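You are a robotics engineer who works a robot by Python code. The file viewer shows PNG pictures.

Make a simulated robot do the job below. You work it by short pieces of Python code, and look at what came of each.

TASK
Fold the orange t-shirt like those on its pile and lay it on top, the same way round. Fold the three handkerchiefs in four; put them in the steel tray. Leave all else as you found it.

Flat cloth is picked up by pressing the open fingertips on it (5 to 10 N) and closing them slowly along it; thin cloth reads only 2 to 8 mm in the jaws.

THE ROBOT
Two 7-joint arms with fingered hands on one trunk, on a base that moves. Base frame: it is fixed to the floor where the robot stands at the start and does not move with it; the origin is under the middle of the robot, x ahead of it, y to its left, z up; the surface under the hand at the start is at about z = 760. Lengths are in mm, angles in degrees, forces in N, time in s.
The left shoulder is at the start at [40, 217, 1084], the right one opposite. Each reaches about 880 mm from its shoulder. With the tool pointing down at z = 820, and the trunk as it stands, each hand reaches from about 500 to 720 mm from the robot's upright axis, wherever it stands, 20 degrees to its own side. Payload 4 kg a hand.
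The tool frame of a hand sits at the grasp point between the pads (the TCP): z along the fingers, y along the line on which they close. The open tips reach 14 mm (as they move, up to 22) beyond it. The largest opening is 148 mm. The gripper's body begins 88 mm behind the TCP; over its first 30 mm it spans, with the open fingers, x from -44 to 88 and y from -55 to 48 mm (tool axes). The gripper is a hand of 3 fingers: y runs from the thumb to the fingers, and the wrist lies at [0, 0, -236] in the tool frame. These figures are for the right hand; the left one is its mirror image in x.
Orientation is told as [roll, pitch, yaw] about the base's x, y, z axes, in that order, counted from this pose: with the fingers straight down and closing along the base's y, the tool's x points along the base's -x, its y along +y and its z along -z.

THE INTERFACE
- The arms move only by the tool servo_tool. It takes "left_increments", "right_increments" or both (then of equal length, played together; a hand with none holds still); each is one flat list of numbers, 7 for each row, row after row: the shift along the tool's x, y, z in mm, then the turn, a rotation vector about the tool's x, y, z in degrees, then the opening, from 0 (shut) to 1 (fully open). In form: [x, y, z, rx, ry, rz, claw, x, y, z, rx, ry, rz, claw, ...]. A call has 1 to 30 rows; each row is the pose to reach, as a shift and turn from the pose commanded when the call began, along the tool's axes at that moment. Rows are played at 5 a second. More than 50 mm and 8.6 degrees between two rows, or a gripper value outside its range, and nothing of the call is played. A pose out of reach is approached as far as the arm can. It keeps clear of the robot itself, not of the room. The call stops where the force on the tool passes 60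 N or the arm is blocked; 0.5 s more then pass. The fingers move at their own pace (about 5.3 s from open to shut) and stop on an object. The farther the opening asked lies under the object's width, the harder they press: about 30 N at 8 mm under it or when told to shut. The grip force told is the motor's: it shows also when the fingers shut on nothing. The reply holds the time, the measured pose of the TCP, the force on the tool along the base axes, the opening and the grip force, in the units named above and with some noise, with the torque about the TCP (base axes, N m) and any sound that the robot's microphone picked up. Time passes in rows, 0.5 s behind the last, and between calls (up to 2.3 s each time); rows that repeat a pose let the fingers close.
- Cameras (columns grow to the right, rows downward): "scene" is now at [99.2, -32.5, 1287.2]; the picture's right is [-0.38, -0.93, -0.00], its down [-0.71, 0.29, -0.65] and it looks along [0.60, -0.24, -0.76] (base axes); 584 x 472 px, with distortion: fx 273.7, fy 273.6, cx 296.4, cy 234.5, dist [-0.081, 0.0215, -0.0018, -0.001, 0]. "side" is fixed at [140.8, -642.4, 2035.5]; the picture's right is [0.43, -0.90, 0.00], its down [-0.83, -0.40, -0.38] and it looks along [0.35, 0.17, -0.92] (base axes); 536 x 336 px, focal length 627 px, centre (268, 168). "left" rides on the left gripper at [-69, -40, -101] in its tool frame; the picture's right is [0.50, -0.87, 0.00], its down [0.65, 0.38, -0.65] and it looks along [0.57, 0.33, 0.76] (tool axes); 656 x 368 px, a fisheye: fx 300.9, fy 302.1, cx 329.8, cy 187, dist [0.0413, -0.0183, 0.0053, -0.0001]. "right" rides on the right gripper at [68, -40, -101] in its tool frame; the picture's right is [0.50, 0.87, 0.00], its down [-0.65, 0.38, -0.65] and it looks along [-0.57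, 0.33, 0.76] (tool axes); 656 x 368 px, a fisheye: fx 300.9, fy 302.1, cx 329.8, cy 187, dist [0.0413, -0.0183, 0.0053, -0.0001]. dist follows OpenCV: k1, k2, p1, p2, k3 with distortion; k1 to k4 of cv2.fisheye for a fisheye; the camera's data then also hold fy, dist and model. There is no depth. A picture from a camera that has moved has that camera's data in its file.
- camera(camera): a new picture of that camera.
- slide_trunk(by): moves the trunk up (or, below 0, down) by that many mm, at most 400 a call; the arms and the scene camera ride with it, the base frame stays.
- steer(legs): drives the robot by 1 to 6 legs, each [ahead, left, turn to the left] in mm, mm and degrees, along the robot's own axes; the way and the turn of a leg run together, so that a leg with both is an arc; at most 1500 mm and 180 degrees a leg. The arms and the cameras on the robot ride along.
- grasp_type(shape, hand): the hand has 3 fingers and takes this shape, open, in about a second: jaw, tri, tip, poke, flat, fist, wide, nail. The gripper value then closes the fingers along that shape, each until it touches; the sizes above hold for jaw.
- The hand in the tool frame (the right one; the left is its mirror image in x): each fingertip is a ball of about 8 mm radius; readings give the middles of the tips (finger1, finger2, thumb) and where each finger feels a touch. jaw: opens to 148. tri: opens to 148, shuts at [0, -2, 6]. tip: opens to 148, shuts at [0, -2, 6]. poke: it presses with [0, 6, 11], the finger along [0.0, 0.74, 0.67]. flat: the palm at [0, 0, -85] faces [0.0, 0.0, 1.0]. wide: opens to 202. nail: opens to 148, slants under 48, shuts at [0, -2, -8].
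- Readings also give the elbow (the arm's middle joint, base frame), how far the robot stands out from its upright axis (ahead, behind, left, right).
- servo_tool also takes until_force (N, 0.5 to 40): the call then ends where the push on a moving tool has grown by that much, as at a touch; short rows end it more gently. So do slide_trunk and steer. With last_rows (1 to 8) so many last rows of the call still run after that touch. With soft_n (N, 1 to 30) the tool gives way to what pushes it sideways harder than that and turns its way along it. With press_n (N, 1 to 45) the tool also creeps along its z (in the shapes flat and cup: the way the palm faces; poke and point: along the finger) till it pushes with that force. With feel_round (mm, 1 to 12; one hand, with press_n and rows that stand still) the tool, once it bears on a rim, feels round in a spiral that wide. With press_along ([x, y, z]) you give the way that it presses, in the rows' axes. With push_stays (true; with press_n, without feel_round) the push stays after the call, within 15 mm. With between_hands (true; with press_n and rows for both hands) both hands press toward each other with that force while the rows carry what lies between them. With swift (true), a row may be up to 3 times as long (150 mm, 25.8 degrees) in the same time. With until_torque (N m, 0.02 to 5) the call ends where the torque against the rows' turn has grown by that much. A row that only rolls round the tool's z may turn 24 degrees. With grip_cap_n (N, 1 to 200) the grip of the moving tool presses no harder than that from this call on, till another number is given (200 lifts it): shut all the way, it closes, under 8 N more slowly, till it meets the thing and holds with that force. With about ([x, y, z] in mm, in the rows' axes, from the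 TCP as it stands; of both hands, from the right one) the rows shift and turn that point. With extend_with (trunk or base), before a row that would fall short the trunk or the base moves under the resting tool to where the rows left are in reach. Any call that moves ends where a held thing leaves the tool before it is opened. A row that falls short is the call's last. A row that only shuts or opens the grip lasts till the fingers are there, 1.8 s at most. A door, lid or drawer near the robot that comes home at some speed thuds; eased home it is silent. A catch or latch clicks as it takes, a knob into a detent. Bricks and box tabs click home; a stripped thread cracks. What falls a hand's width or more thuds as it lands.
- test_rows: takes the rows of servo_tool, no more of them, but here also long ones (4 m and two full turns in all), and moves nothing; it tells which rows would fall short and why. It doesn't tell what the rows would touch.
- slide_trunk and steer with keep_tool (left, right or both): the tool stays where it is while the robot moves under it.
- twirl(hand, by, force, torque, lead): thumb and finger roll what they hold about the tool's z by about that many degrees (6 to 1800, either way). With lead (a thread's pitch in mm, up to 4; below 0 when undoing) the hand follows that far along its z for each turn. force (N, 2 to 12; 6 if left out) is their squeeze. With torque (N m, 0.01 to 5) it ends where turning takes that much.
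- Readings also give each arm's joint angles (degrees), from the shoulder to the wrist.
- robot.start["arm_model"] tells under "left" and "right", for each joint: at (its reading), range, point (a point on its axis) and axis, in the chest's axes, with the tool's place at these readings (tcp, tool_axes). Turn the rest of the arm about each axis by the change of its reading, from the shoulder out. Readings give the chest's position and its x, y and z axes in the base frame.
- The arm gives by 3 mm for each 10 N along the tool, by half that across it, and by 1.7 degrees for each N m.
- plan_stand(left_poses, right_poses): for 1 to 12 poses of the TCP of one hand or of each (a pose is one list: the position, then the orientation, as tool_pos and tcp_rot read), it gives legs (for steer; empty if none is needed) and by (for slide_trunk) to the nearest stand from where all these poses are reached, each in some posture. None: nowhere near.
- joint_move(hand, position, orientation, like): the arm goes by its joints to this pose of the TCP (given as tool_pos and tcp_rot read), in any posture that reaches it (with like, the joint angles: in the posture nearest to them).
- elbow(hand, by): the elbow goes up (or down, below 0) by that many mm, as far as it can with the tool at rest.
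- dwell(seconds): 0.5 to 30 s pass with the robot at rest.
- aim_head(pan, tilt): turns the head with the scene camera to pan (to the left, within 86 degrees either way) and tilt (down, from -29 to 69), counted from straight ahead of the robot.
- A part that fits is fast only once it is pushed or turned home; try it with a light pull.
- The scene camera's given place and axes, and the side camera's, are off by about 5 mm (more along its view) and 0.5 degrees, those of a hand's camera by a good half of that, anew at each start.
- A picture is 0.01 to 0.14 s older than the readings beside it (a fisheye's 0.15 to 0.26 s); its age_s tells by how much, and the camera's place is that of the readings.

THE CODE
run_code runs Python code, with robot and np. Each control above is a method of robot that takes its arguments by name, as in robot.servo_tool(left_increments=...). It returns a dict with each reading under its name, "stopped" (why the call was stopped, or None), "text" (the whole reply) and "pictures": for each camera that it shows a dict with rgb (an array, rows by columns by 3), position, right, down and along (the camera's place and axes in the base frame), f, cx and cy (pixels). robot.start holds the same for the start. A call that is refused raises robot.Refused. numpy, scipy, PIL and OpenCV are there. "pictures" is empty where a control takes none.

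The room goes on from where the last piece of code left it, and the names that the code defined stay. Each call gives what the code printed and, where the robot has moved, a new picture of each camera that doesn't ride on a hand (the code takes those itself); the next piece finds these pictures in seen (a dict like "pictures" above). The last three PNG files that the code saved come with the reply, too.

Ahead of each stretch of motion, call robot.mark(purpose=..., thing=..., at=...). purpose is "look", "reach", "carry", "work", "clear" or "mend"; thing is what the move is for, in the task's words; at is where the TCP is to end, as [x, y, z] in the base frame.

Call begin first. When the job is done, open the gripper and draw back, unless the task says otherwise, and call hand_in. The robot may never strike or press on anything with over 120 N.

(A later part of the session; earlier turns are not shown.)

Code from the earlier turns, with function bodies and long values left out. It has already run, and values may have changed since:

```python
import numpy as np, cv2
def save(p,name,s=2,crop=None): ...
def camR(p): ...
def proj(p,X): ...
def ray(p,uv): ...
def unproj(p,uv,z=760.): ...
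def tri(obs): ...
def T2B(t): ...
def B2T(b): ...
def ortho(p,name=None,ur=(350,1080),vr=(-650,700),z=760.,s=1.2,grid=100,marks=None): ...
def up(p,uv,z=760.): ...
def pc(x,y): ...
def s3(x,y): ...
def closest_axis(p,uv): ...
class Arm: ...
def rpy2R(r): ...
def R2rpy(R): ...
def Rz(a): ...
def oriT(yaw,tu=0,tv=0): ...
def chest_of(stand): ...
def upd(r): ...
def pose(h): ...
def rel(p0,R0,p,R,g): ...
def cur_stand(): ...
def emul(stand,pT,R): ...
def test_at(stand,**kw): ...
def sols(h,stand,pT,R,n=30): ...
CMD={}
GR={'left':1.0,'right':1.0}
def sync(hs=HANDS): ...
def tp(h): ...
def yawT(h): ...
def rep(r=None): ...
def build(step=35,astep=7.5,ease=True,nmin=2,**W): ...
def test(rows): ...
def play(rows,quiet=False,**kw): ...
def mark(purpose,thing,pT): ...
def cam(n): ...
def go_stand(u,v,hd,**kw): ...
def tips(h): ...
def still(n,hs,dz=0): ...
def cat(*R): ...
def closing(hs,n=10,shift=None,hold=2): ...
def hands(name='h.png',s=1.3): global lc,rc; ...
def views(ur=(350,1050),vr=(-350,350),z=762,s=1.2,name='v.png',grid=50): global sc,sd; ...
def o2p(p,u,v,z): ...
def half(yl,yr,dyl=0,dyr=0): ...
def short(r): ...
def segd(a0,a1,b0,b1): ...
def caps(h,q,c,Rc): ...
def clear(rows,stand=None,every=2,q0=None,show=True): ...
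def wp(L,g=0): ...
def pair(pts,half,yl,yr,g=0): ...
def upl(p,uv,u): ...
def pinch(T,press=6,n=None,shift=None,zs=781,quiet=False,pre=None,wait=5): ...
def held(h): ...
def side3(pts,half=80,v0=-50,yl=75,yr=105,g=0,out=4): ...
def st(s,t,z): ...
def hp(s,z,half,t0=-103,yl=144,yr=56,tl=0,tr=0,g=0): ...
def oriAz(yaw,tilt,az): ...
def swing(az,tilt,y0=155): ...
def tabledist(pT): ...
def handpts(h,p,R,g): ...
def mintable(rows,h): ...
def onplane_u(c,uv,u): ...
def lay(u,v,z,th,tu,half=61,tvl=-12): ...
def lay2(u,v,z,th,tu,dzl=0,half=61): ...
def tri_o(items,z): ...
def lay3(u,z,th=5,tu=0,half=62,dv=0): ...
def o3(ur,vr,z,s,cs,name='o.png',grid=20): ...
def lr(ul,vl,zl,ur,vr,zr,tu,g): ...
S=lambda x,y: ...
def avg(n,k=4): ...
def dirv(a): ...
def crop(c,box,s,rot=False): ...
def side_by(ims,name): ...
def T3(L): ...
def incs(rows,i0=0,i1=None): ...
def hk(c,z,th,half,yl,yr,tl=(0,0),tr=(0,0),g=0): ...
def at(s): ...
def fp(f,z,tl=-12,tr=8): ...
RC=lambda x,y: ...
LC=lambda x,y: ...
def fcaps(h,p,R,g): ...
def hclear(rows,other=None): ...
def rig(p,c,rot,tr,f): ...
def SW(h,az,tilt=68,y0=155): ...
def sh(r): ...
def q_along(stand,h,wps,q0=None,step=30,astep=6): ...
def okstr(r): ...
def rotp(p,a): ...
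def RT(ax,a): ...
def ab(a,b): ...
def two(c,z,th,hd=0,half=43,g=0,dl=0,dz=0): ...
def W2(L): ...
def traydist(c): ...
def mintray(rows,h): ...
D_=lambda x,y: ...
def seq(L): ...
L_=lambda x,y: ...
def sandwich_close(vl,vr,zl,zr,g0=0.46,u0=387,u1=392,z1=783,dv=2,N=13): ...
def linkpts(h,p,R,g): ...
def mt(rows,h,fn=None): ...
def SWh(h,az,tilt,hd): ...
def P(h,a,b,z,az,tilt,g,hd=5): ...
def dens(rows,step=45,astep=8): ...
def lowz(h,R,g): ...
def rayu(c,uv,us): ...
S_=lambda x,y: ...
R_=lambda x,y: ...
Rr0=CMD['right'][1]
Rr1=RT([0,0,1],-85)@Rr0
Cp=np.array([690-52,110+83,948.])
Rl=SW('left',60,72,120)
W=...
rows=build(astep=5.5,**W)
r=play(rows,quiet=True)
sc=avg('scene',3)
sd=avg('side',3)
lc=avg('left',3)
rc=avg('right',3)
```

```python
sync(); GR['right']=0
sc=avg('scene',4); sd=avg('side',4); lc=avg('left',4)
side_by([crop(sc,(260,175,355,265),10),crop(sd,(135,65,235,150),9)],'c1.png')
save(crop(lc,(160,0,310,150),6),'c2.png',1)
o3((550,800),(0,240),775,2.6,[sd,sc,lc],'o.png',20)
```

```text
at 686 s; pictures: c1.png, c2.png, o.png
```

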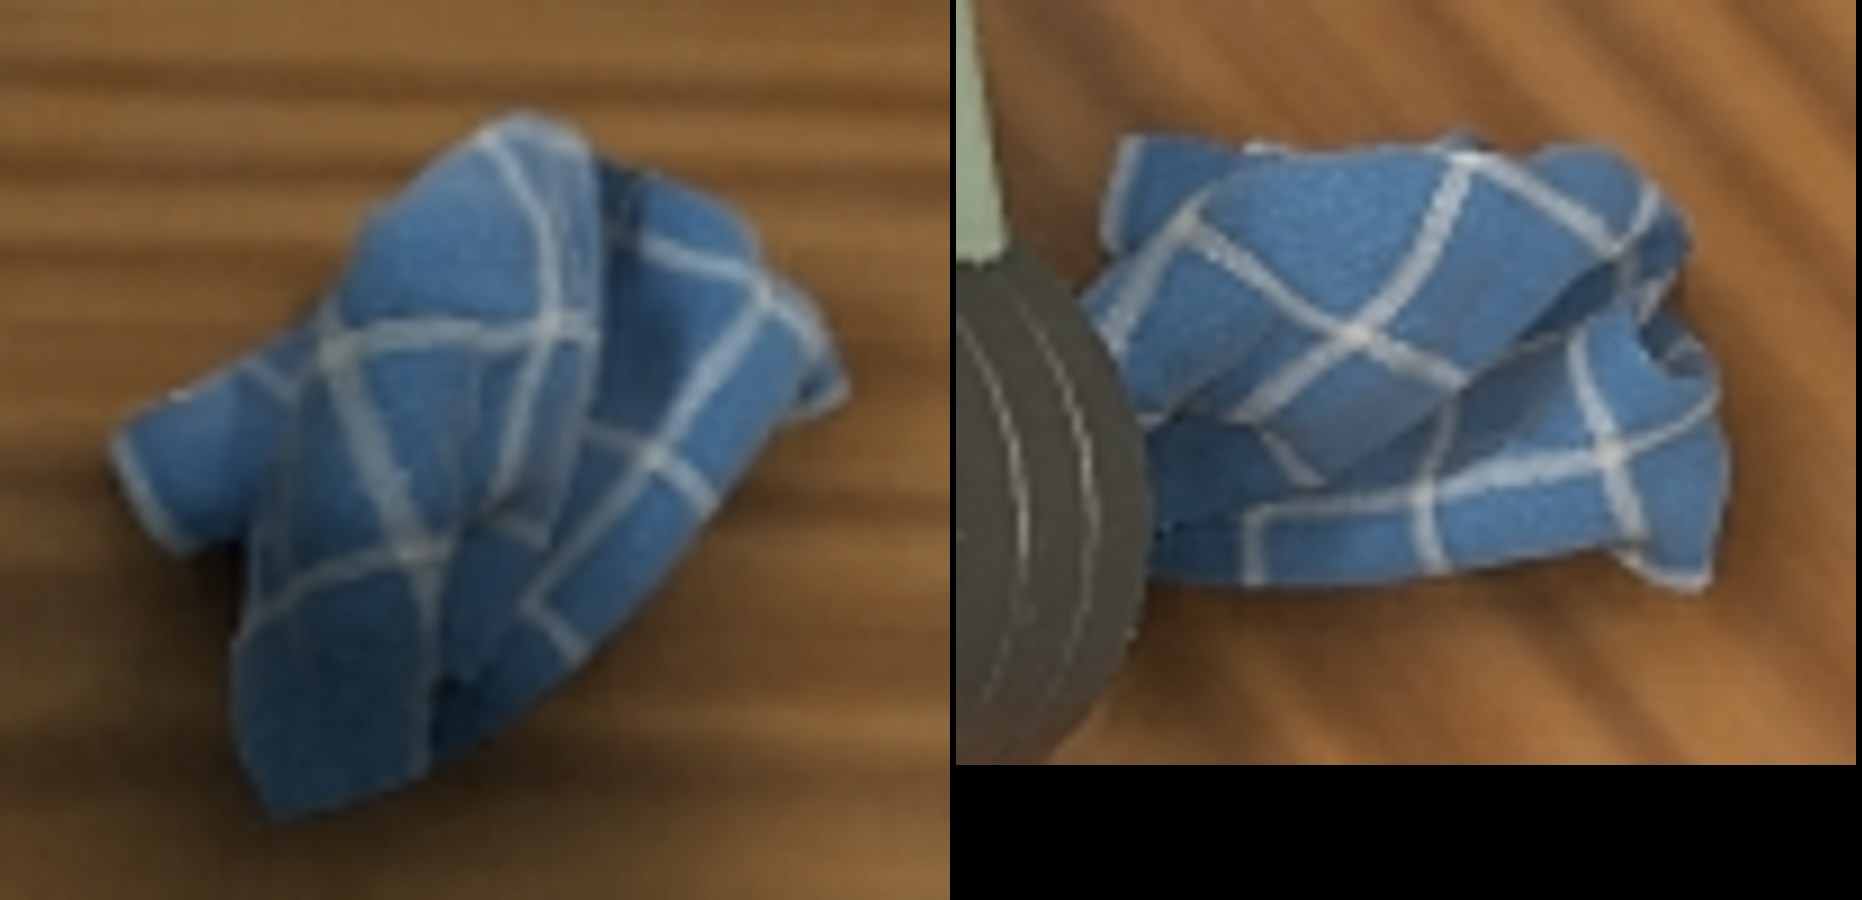

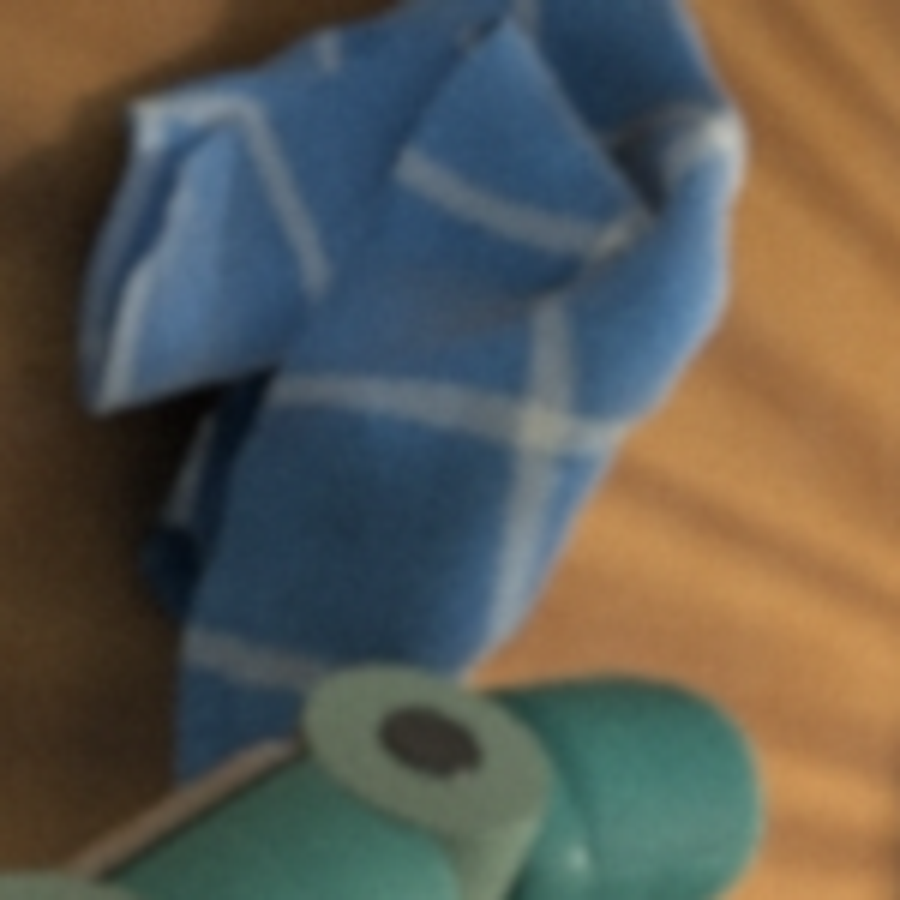

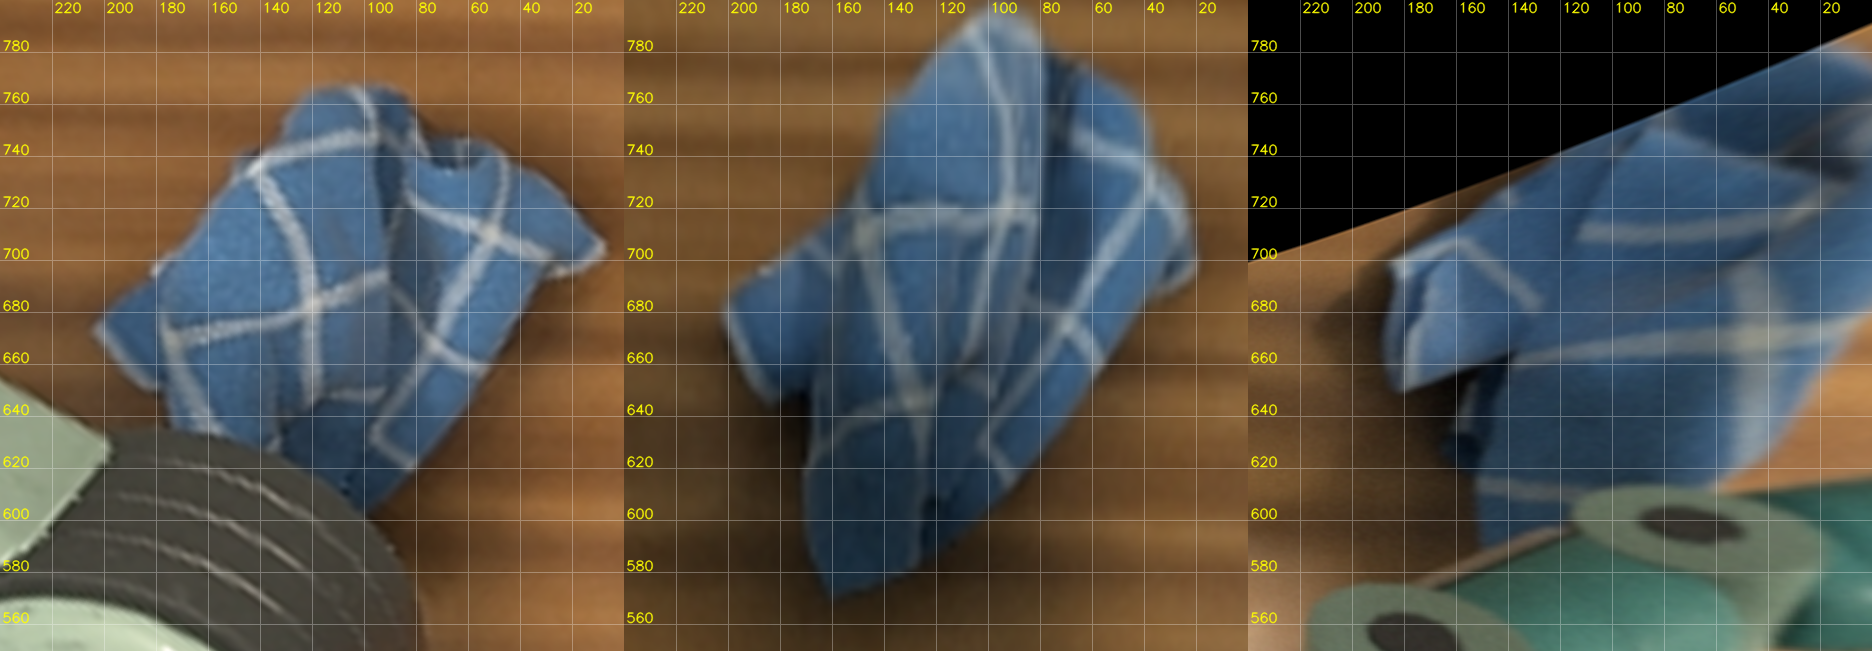

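```python
W=dict(left=[([596,230,915],oriAz(118,38,-60),0.26),([592,158,835],oriT(140),0.24)],
       right=[([650,-10,1090],oriAz(55,35,30),0.15),([590,-130,965],SW('right',65,62,130),0.3)])
rows=build(step=32,**W); test(rows); clear(rows); hclear(rows)
mark('mend','blue handkerchief',[596,150,776])
r=play(rows,quiet=True); rep(r)
sc=avg('scene',3); sd=avg('side',3); lc=avg('left',3); rc=avg('right',3)
save(np.hstack([lc['rgb'],rc['rgb']]),'h.png',1.4)
o3((530,700),(70,230),772,3.6,[sd,sc,lc],'o.png',10)
```

```text
test 19 rows: every row is in reach
clearance (213, 18, 'wrist', 'palm') ik err 0.3 {'left': [88, 16, -89, 101, -127, 110, 100], 'right': [58, 82, -56, 114, -62, 54, -26]}
hand clearance (206, 13, 3, 4)
  | left joints allow a turn about the tool's z of: [280.0, -90.0]
  | right joints allow a turn about the tool's z of: [200.0, -150.0]
L T [592.2 157.5 834.7] yaw 140.1 zT [ 0.  0. -1.] F [-0.1  0.6  0.6] w 36.1 gf 0.0 q [89, 17, -90, 103, -127, 110, 101]
R T [ 590.1 -130.2  964.7] yaw 94.1 zT [ 0.37  0.8  -0.47] F [-0.6 -3.4 -4.7] w 44.8 gf 0.0 q [59, 83, -56, 115, -63, 54, -25]
t 691.4 stand [ 142.3  140.7   -0.3 1077.4]
at 691 s; pictures: scene, side, h.png, o.png
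```

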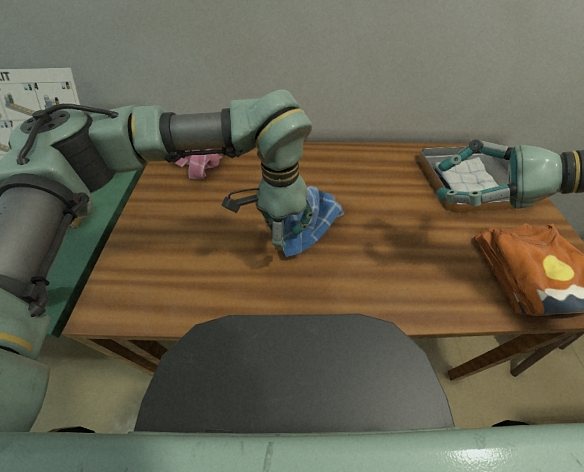

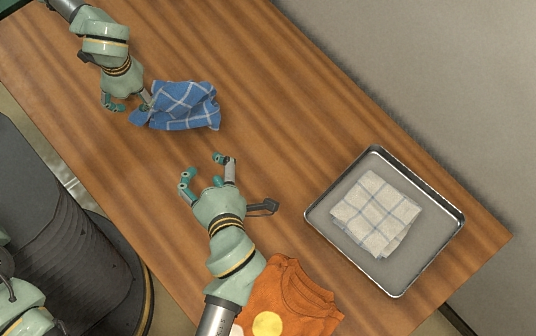

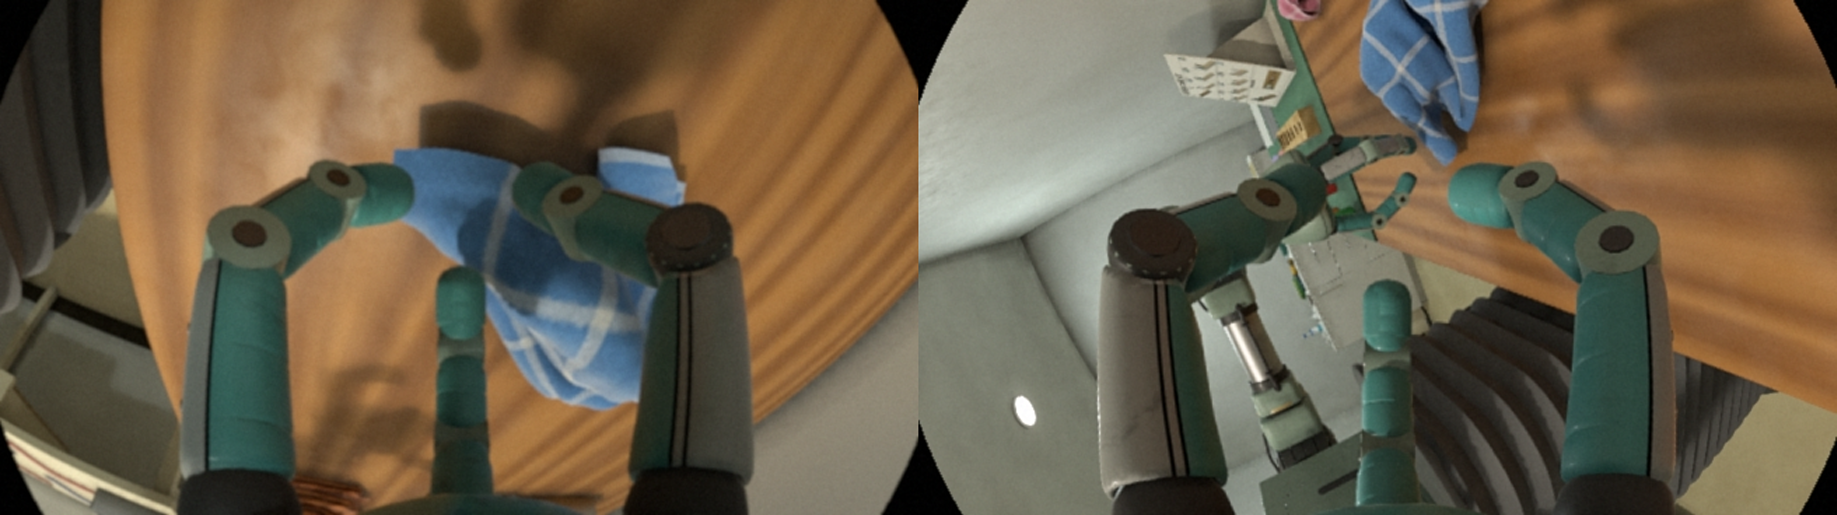

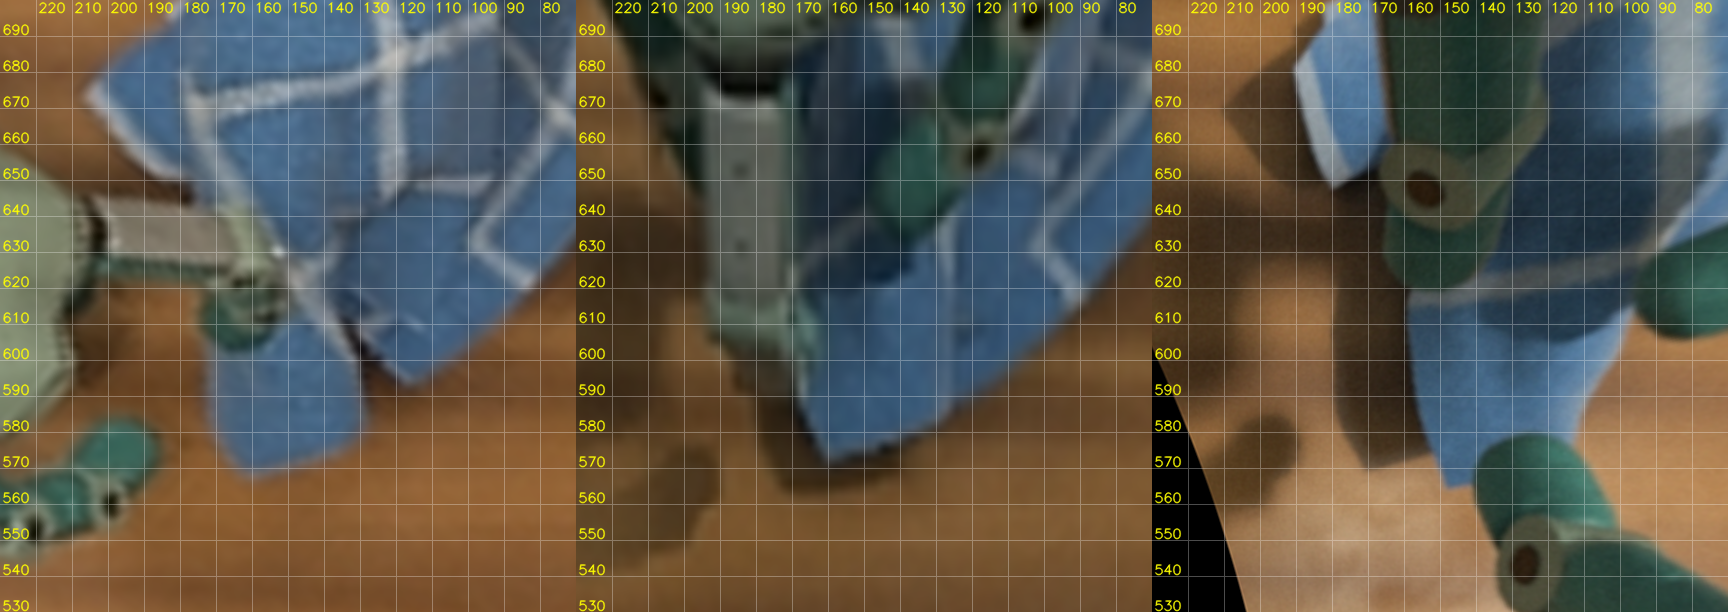

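```python
print('tip',tri_o([(sd,(567,161)),(lc,(565,148)),(sc,(572,160))],772))
print('left edge at line',tri_o([(lc,(617,159)),(sc,(622,168))],772))
print('ridge end',tri_o([(sd,(580,128)),(sc,(585,126))],772))
print('tip2',T3([(lc,(282.5,107.5)),(rc,((1447-919)/1.4,165/1.4))]))
```

```text
tip (array([565., 156., 784.]), [1.6, 2.0, 3.3])
left edge at line (array([611., 167., 787.]), [0.9, 0.9])
ridge end (array([580., 126., 778.]), [1.0, 1.0])
tip2 (array([565., 153., 782.]), [0.5, 0.5])
at 691 s; pictures: none, as the robot has not moved
```

```python
r=pinch({'left':(592,148,132)},press=9,n=11,pre={'left':[([592,149,806],oriT(133),0.22)]})
lc=avg('left',2); a=crop(lc,(180,60,480,260),3)
if held('left'):
    rows=build(step=18,left=[([596,150,805],oriT(132),0),([620,150,870],oriT(132),0)]); r=play(rows,quiet=True); rep(r)
lc=avg('left',2); sc=avg('scene',2)
side_by([a,crop(lc,(180,60,480,260),3)],'c1.png')
```

```text
| left_mean force: [0.42, 1.23, 7.75]
  | right_mean force: [-2.36, -3.02, -4.4]
  | left joints allow a turn about the tool's z of: [280.0, -100.0]
L T [593.5 148.1 771.6] yaw 132.1 zT [ 0.01  0.01 -1.  ] F [0.9 3.5 9.5] w 13.4 gf 29.7 q [83, 15, -94, 100, -131, 104, 96]
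R T [ 589.7 -128.8  964.6] yaw 94.2 zT [ 0.37  0.8  -0.47] F [-0.9 -3.8 -4.5] w 44.8 gf 0.0 q [59, 82, -56, 115, -63, 54, -25]
t 698.5 stand [ 142.2  140.8   -0.3 1077.4]
  | left joints allow a turn about the tool's z of: [260.0, -110.0]
L T [619.5 149.9 870.4] yaw 132.0 zT [-0.01 -0.01 -1.  ] F [-0.4  0.2 -0.2] w 13.3 gf 30.2 q [94, 15, -90, 95, -121, 110, 87]
R T [ 589.5 -129.4  964.4] yaw 94.2 zT [ 0.37  0.8  -0.47] F [-1.  -3.8 -4.4] w 44.8 gf 0.0 q [59, 83, -56, 116, -63, 54, -25]
t 700.6 stand [ 142.3  140.7   -0.3 1077.4]
at 701 s; pictures: scene, side, c1.png
```

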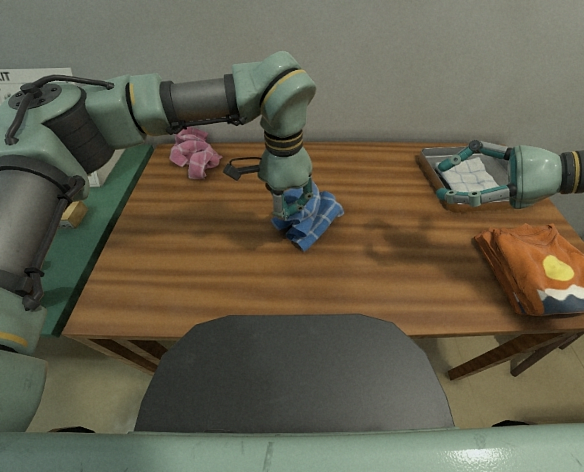

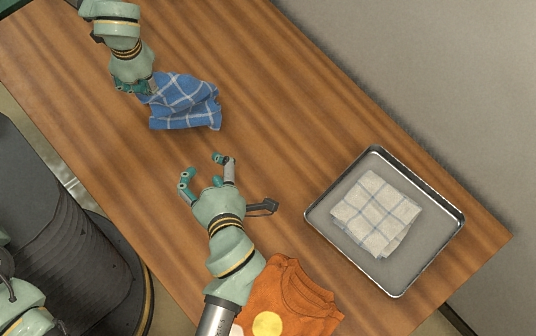

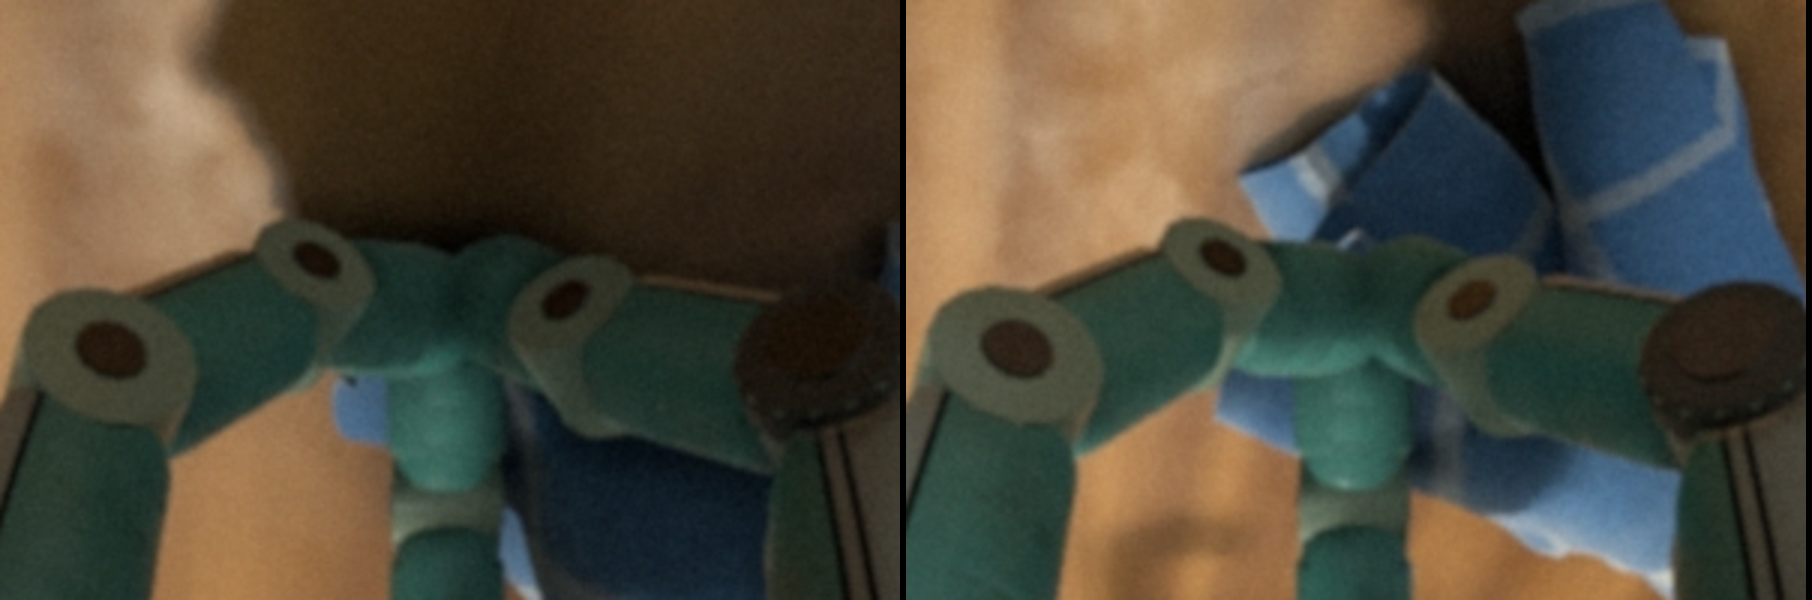

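```python
rows=build(step=30,left=[([650,160,1000],oriAz(150,5,-80),0),([660,175,1120],oriAz(170,12,-70),0),([660,180,1185],oriAz(177,16,-70),0)]); test(rows); clear(rows)
mark('work','blue handkerchief',[660,180,1185])
r=play(rows,quiet=True); rep(r)
_=avg('scene',4)
sc=avg('scene',3); sd=avg('side',3); lc=avg('left',3); rc=avg('right',3)
side_by([crop(sc,(210,10,350,240),4),crop(sd,(40,0,220,160),5.75)],'c1.png')
save(np.hstack([lc['rgb'],rc['rgb']]),'h.png',1.4)
```

```text
test 13 rows: every row is in reach
clearance (211, 0, 'palm', 'palm') ik err 0.2 {'left': [121, 16, -79, 64, -112, 130, 99], 'right': [59, 83, -56, 116, -63, 54, -25]}
DEV 58.67860683293729
STOPPED: stopped in row 11 (left hand): the held thing left the tool; the commanded pose is now the measured one
  | left joints allow a turn about the tool's z of: [270.0, -100.0]
  | stopped in row 11 (left hand): the held thing left the tool; the commanded pose is now the measured one
L T [ 662.5  176.2 1126.5] yaw 170.0 zT [ 0.06 -0.21 -0.98] F [0.1 0.1 0.1] w 0.0 gf 9.6 q [116, 17, -80, 72, -112, 126, 99]
R T [ 589.6 -129.5  964.3] yaw 94.1 zT [ 0.37  0.8  -0.47] F [-1.  -3.9 -4.5] w 44.8 gf 0.0 q [59, 83, -56, 116, -63, 54, -25]
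t 703.1 stand [ 142.3  140.7   -0.3 1077.4]
at 703 s; pictures: scene, side, c1.png, h.png
```

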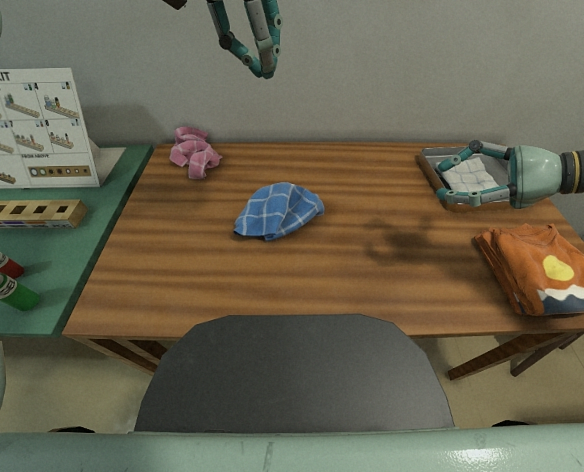

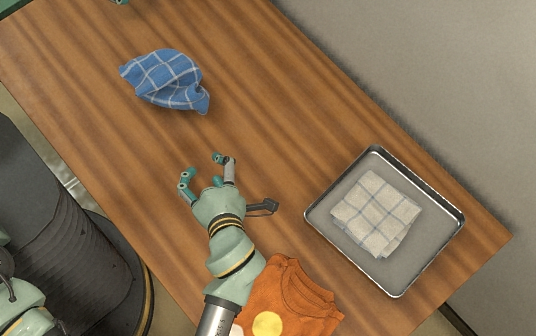

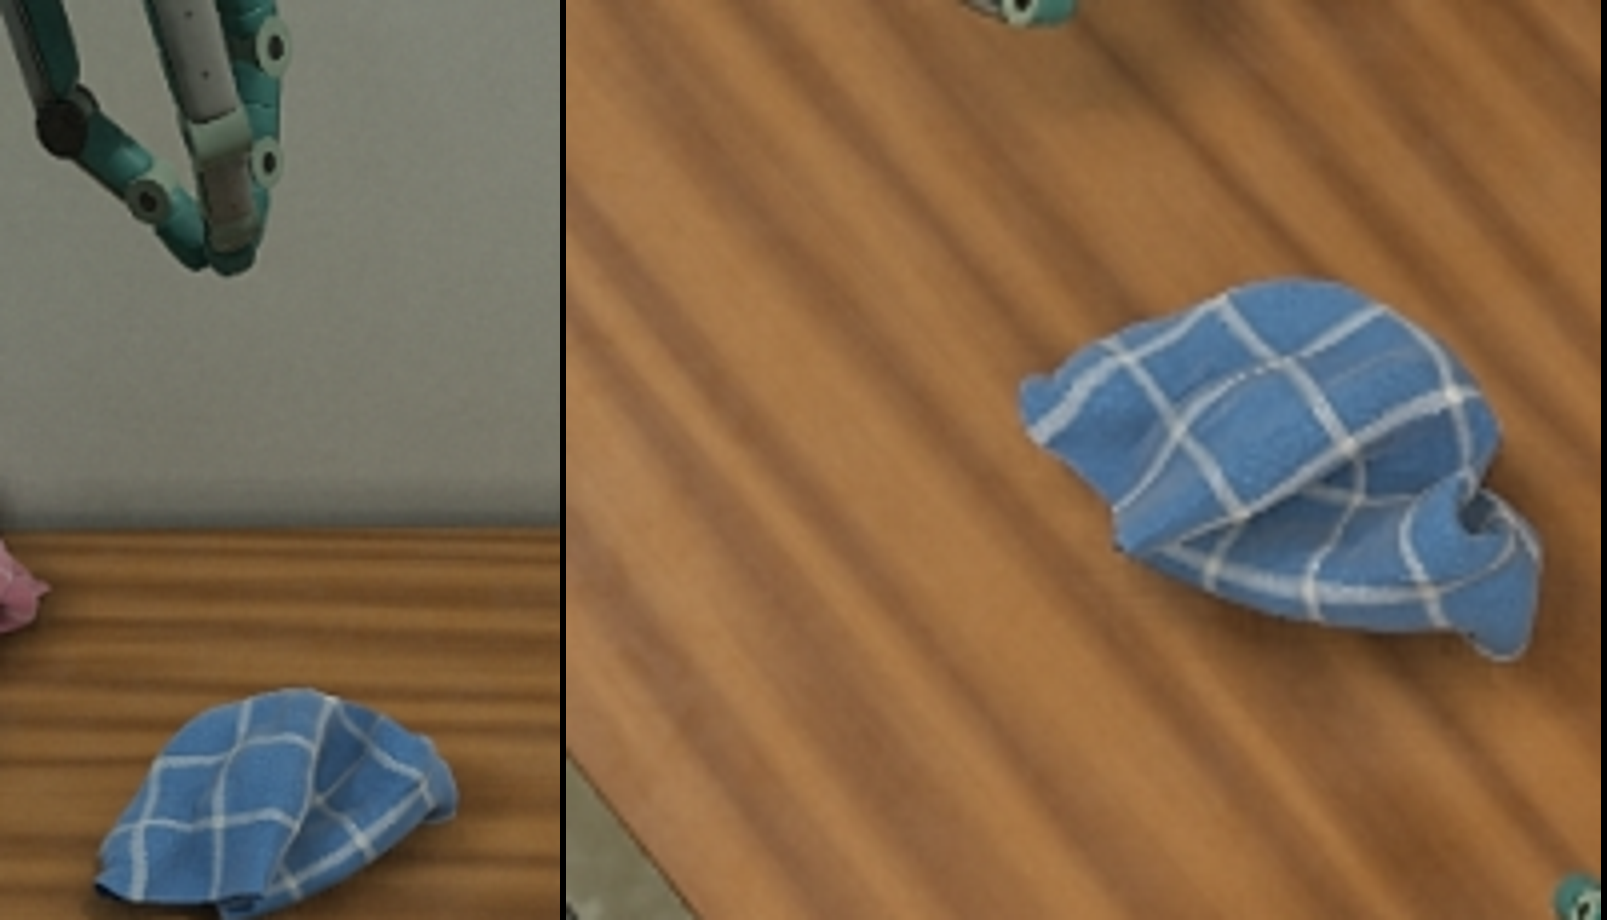

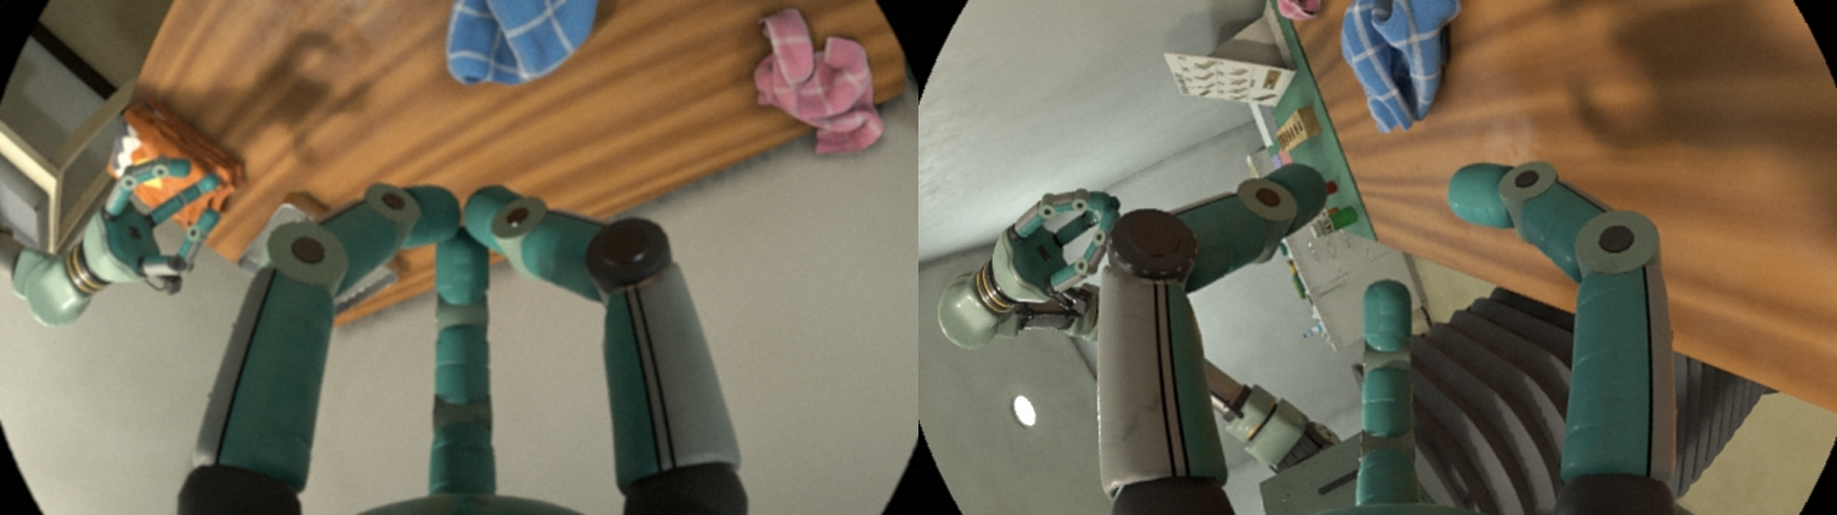

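```python
sync(); GR['left']=0
sc=avg('scene',4); sd=avg('side',4); lc=avg('left',4); rc=avg('right',4)
side_by([crop(sc,(225,172,335,252),9),crop(sd,(110,38,220,125),8.28)],'c1.png')
side_by([crop(rc,(280,0,410,110),6),crop(lc,(300,0,450,80),6)],'c2.png')
o3((590,820),(50,320),780,2.6,[sd,sc],'o.png',20)
```

```text
at 703 s; pictures: c1.png, c2.png, o.png
```

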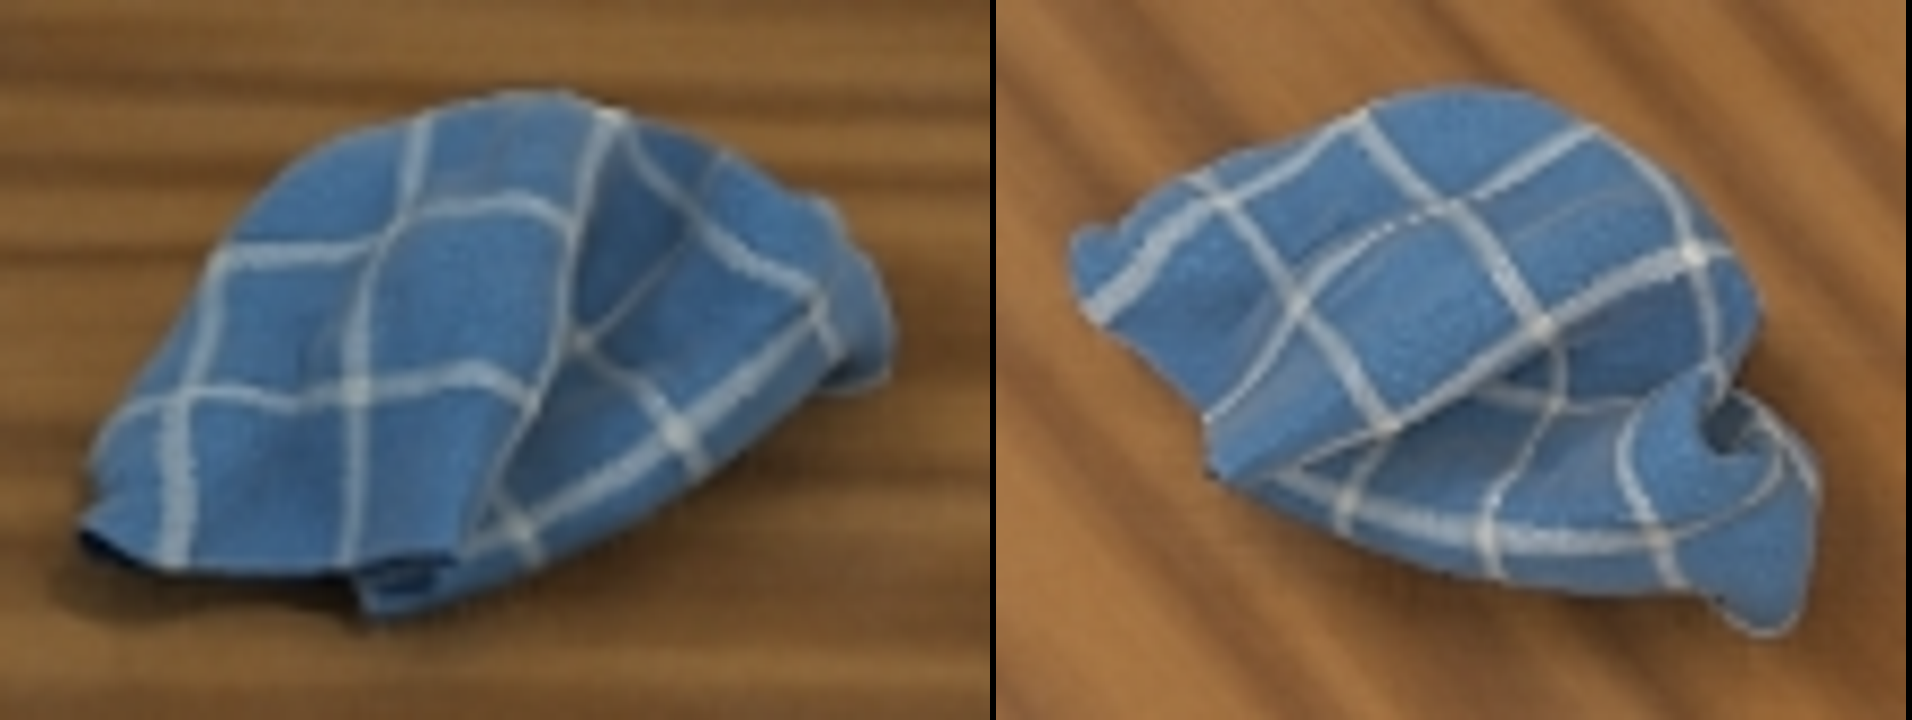

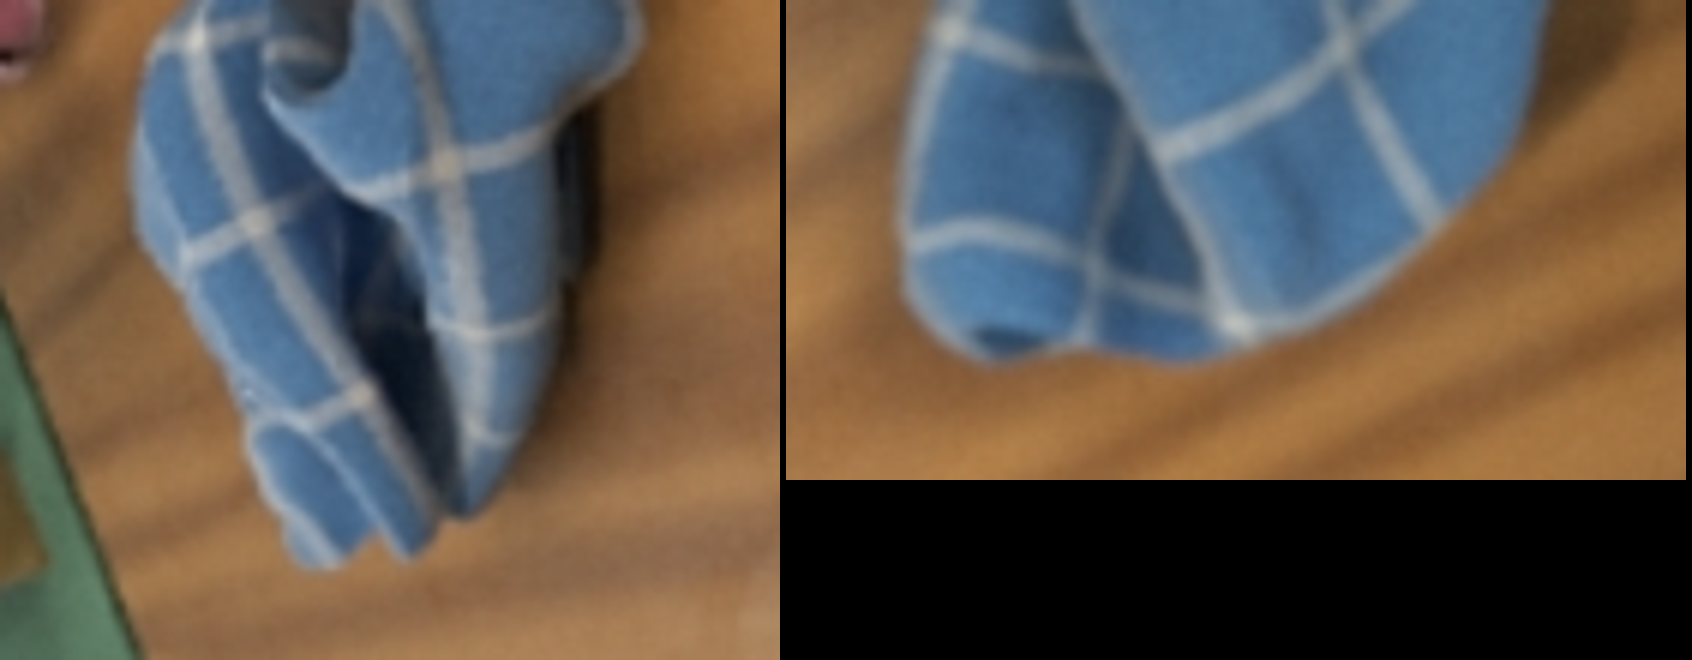

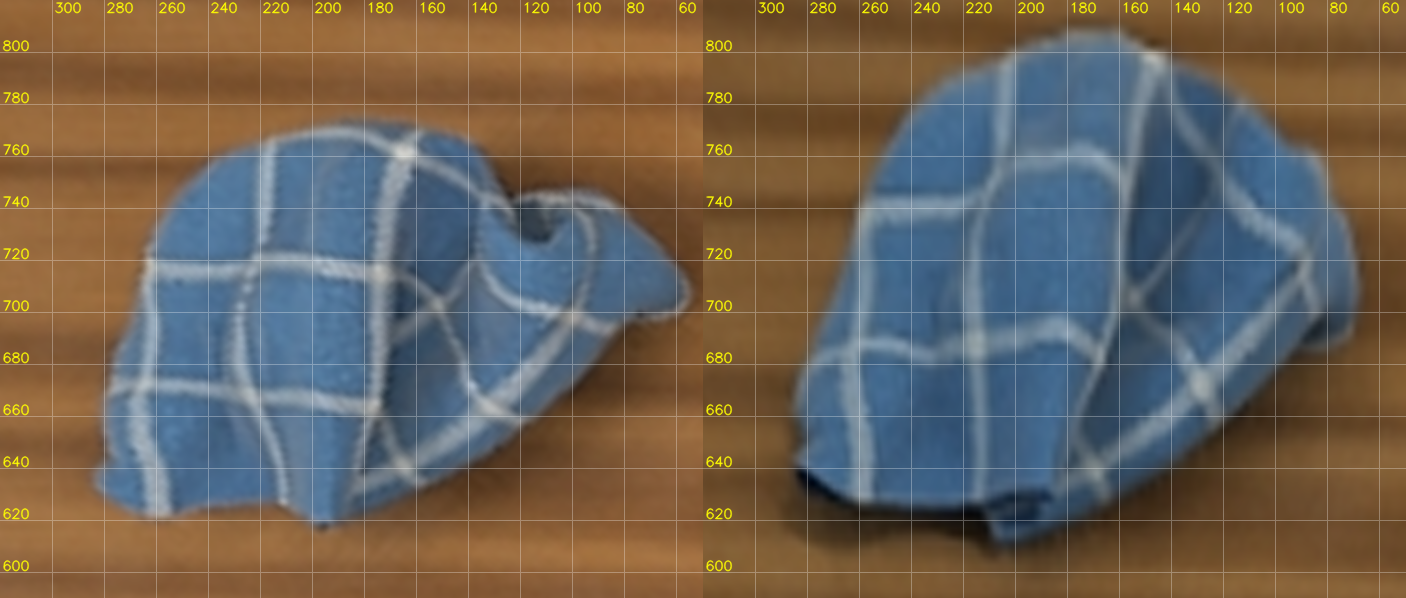

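```python
print('left end',tri_o([(sd,(632,284)),(sc,(640,284))],780))
print('line1',tri_o([(sd,(621,260)),(sc,(627,260))],780))
print('line2',tri_o([(sd,(626,211)),(sc,(626,214))],780))
print('x1',tri_o([(sd,(671,267)),(sc,(686,263))],780))
print('x2',tri_o([(sd,(668,223)),(sc,(688,215))],780))
Rl=SW('left',40,54,150)
W=dict(left=[([620,260,990],oriAz(150,25,-55),0.15),([585,315,860],SW('left',42,48,150),0.22),([590,312,812],Rl,0.24)])
rows=build(step=34,**W); test(rows); clear(rows); print(mintable(rows,'left'))
```

```text
left end (array([631., 280., 789.]), [1.7, 1.7])
line1 (array([621., 257., 787.]), [1.4, 1.4])
line2 (array([627., 214., 777.]), [1.0, 1.0])
x1 (array([668., 257., 799.]), [1.7, 1.7])
x2 (array([663., 210., 805.]), [1.9, 1.9])
test 15 rows: every row is in reach
clearance (296, 0, 'palm', 'palm') ik err 0.5 {'left': [52, 67, -75, 137, -163, 49, 93], 'right': [59, 83, -56, 116, -63, 54, -25]}
{'cam': (59, 14), 'body': (59, 14), 'tip0': (51, 14), 'kn0': (83, 14), 'tip1': (51, 14), 'kn1': (83, 14), 'tip2': (20, 14), 'kn2': (15, 14)}
at 703 s; pictures: scene, side
```

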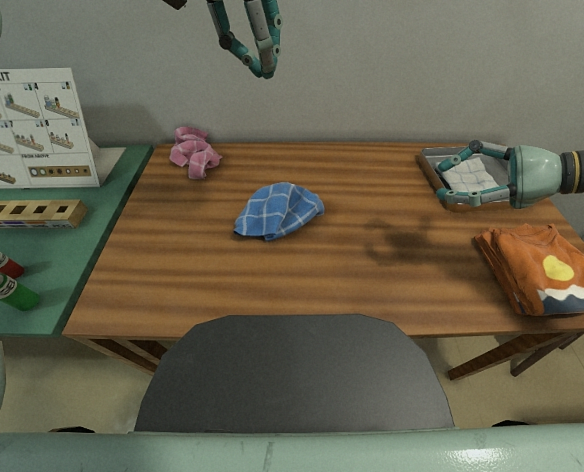

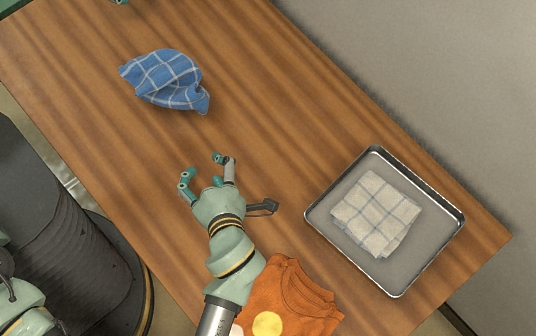

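```python
Rl=SW('left',47,49,150)
W=dict(left=[([630,260,990],oriAz(150,25,-60),0.15),([596,318,860],SW('left',49,45,150),0.27),([598,308,810],Rl,0.3)])
rows=build(step=34,**W); test(rows); clear(rows); print(mintable(rows,'left'))
mark('mend','blue handkerchief',[648,262,795])
r=play(rows,quiet=True); rep(r)
lc=avg('left',3); sc=avg('scene',3)
save(lc['rgb'],'h.png',2.4)
save(crop(sc,(190,172,335,272),8),'c1.png',1)
```

```text
test 16 rows: every row is in reach
clearance (297, 0, 'palm', 'palm') ik err 0.4 {'left': [57, 66, -75, 132, -144, 49, 75], 'right': [59, 83, -56, 116, -63, 54, -25]}
{'cam': (67, 15), 'body': (64, 15), 'tip0': (49, 15), 'kn0': (83, 15), 'tip1': (49, 15), 'kn1': (83, 15), 'tip2': (15, 15), 'kn2': (17, 15)}
  | left joints allow a turn about the tool's z of: [280.0, -160.0]
L T [598.  308.6 809.7] yaw 112.2 zT [ 0.52 -0.55 -0.66] F [ 0.6 -1.5  0.6] w 43.1 gf 0.2 q [55, 66, -73, 132, -144, 50, 74]
R T [ 589.6 -128.7  964.6] yaw 94.1 zT [ 0.37  0.8  -0.47] F [-1.2 -3.9 -4.5] w 44.8 gf 0.1 q [59, 82, -56, 115, -63, 54, -25]
t 706.9 stand [ 142.3  140.7   -0.3 1077.4]
at 707 s; pictures: scene, side, h.png, c1.png
```

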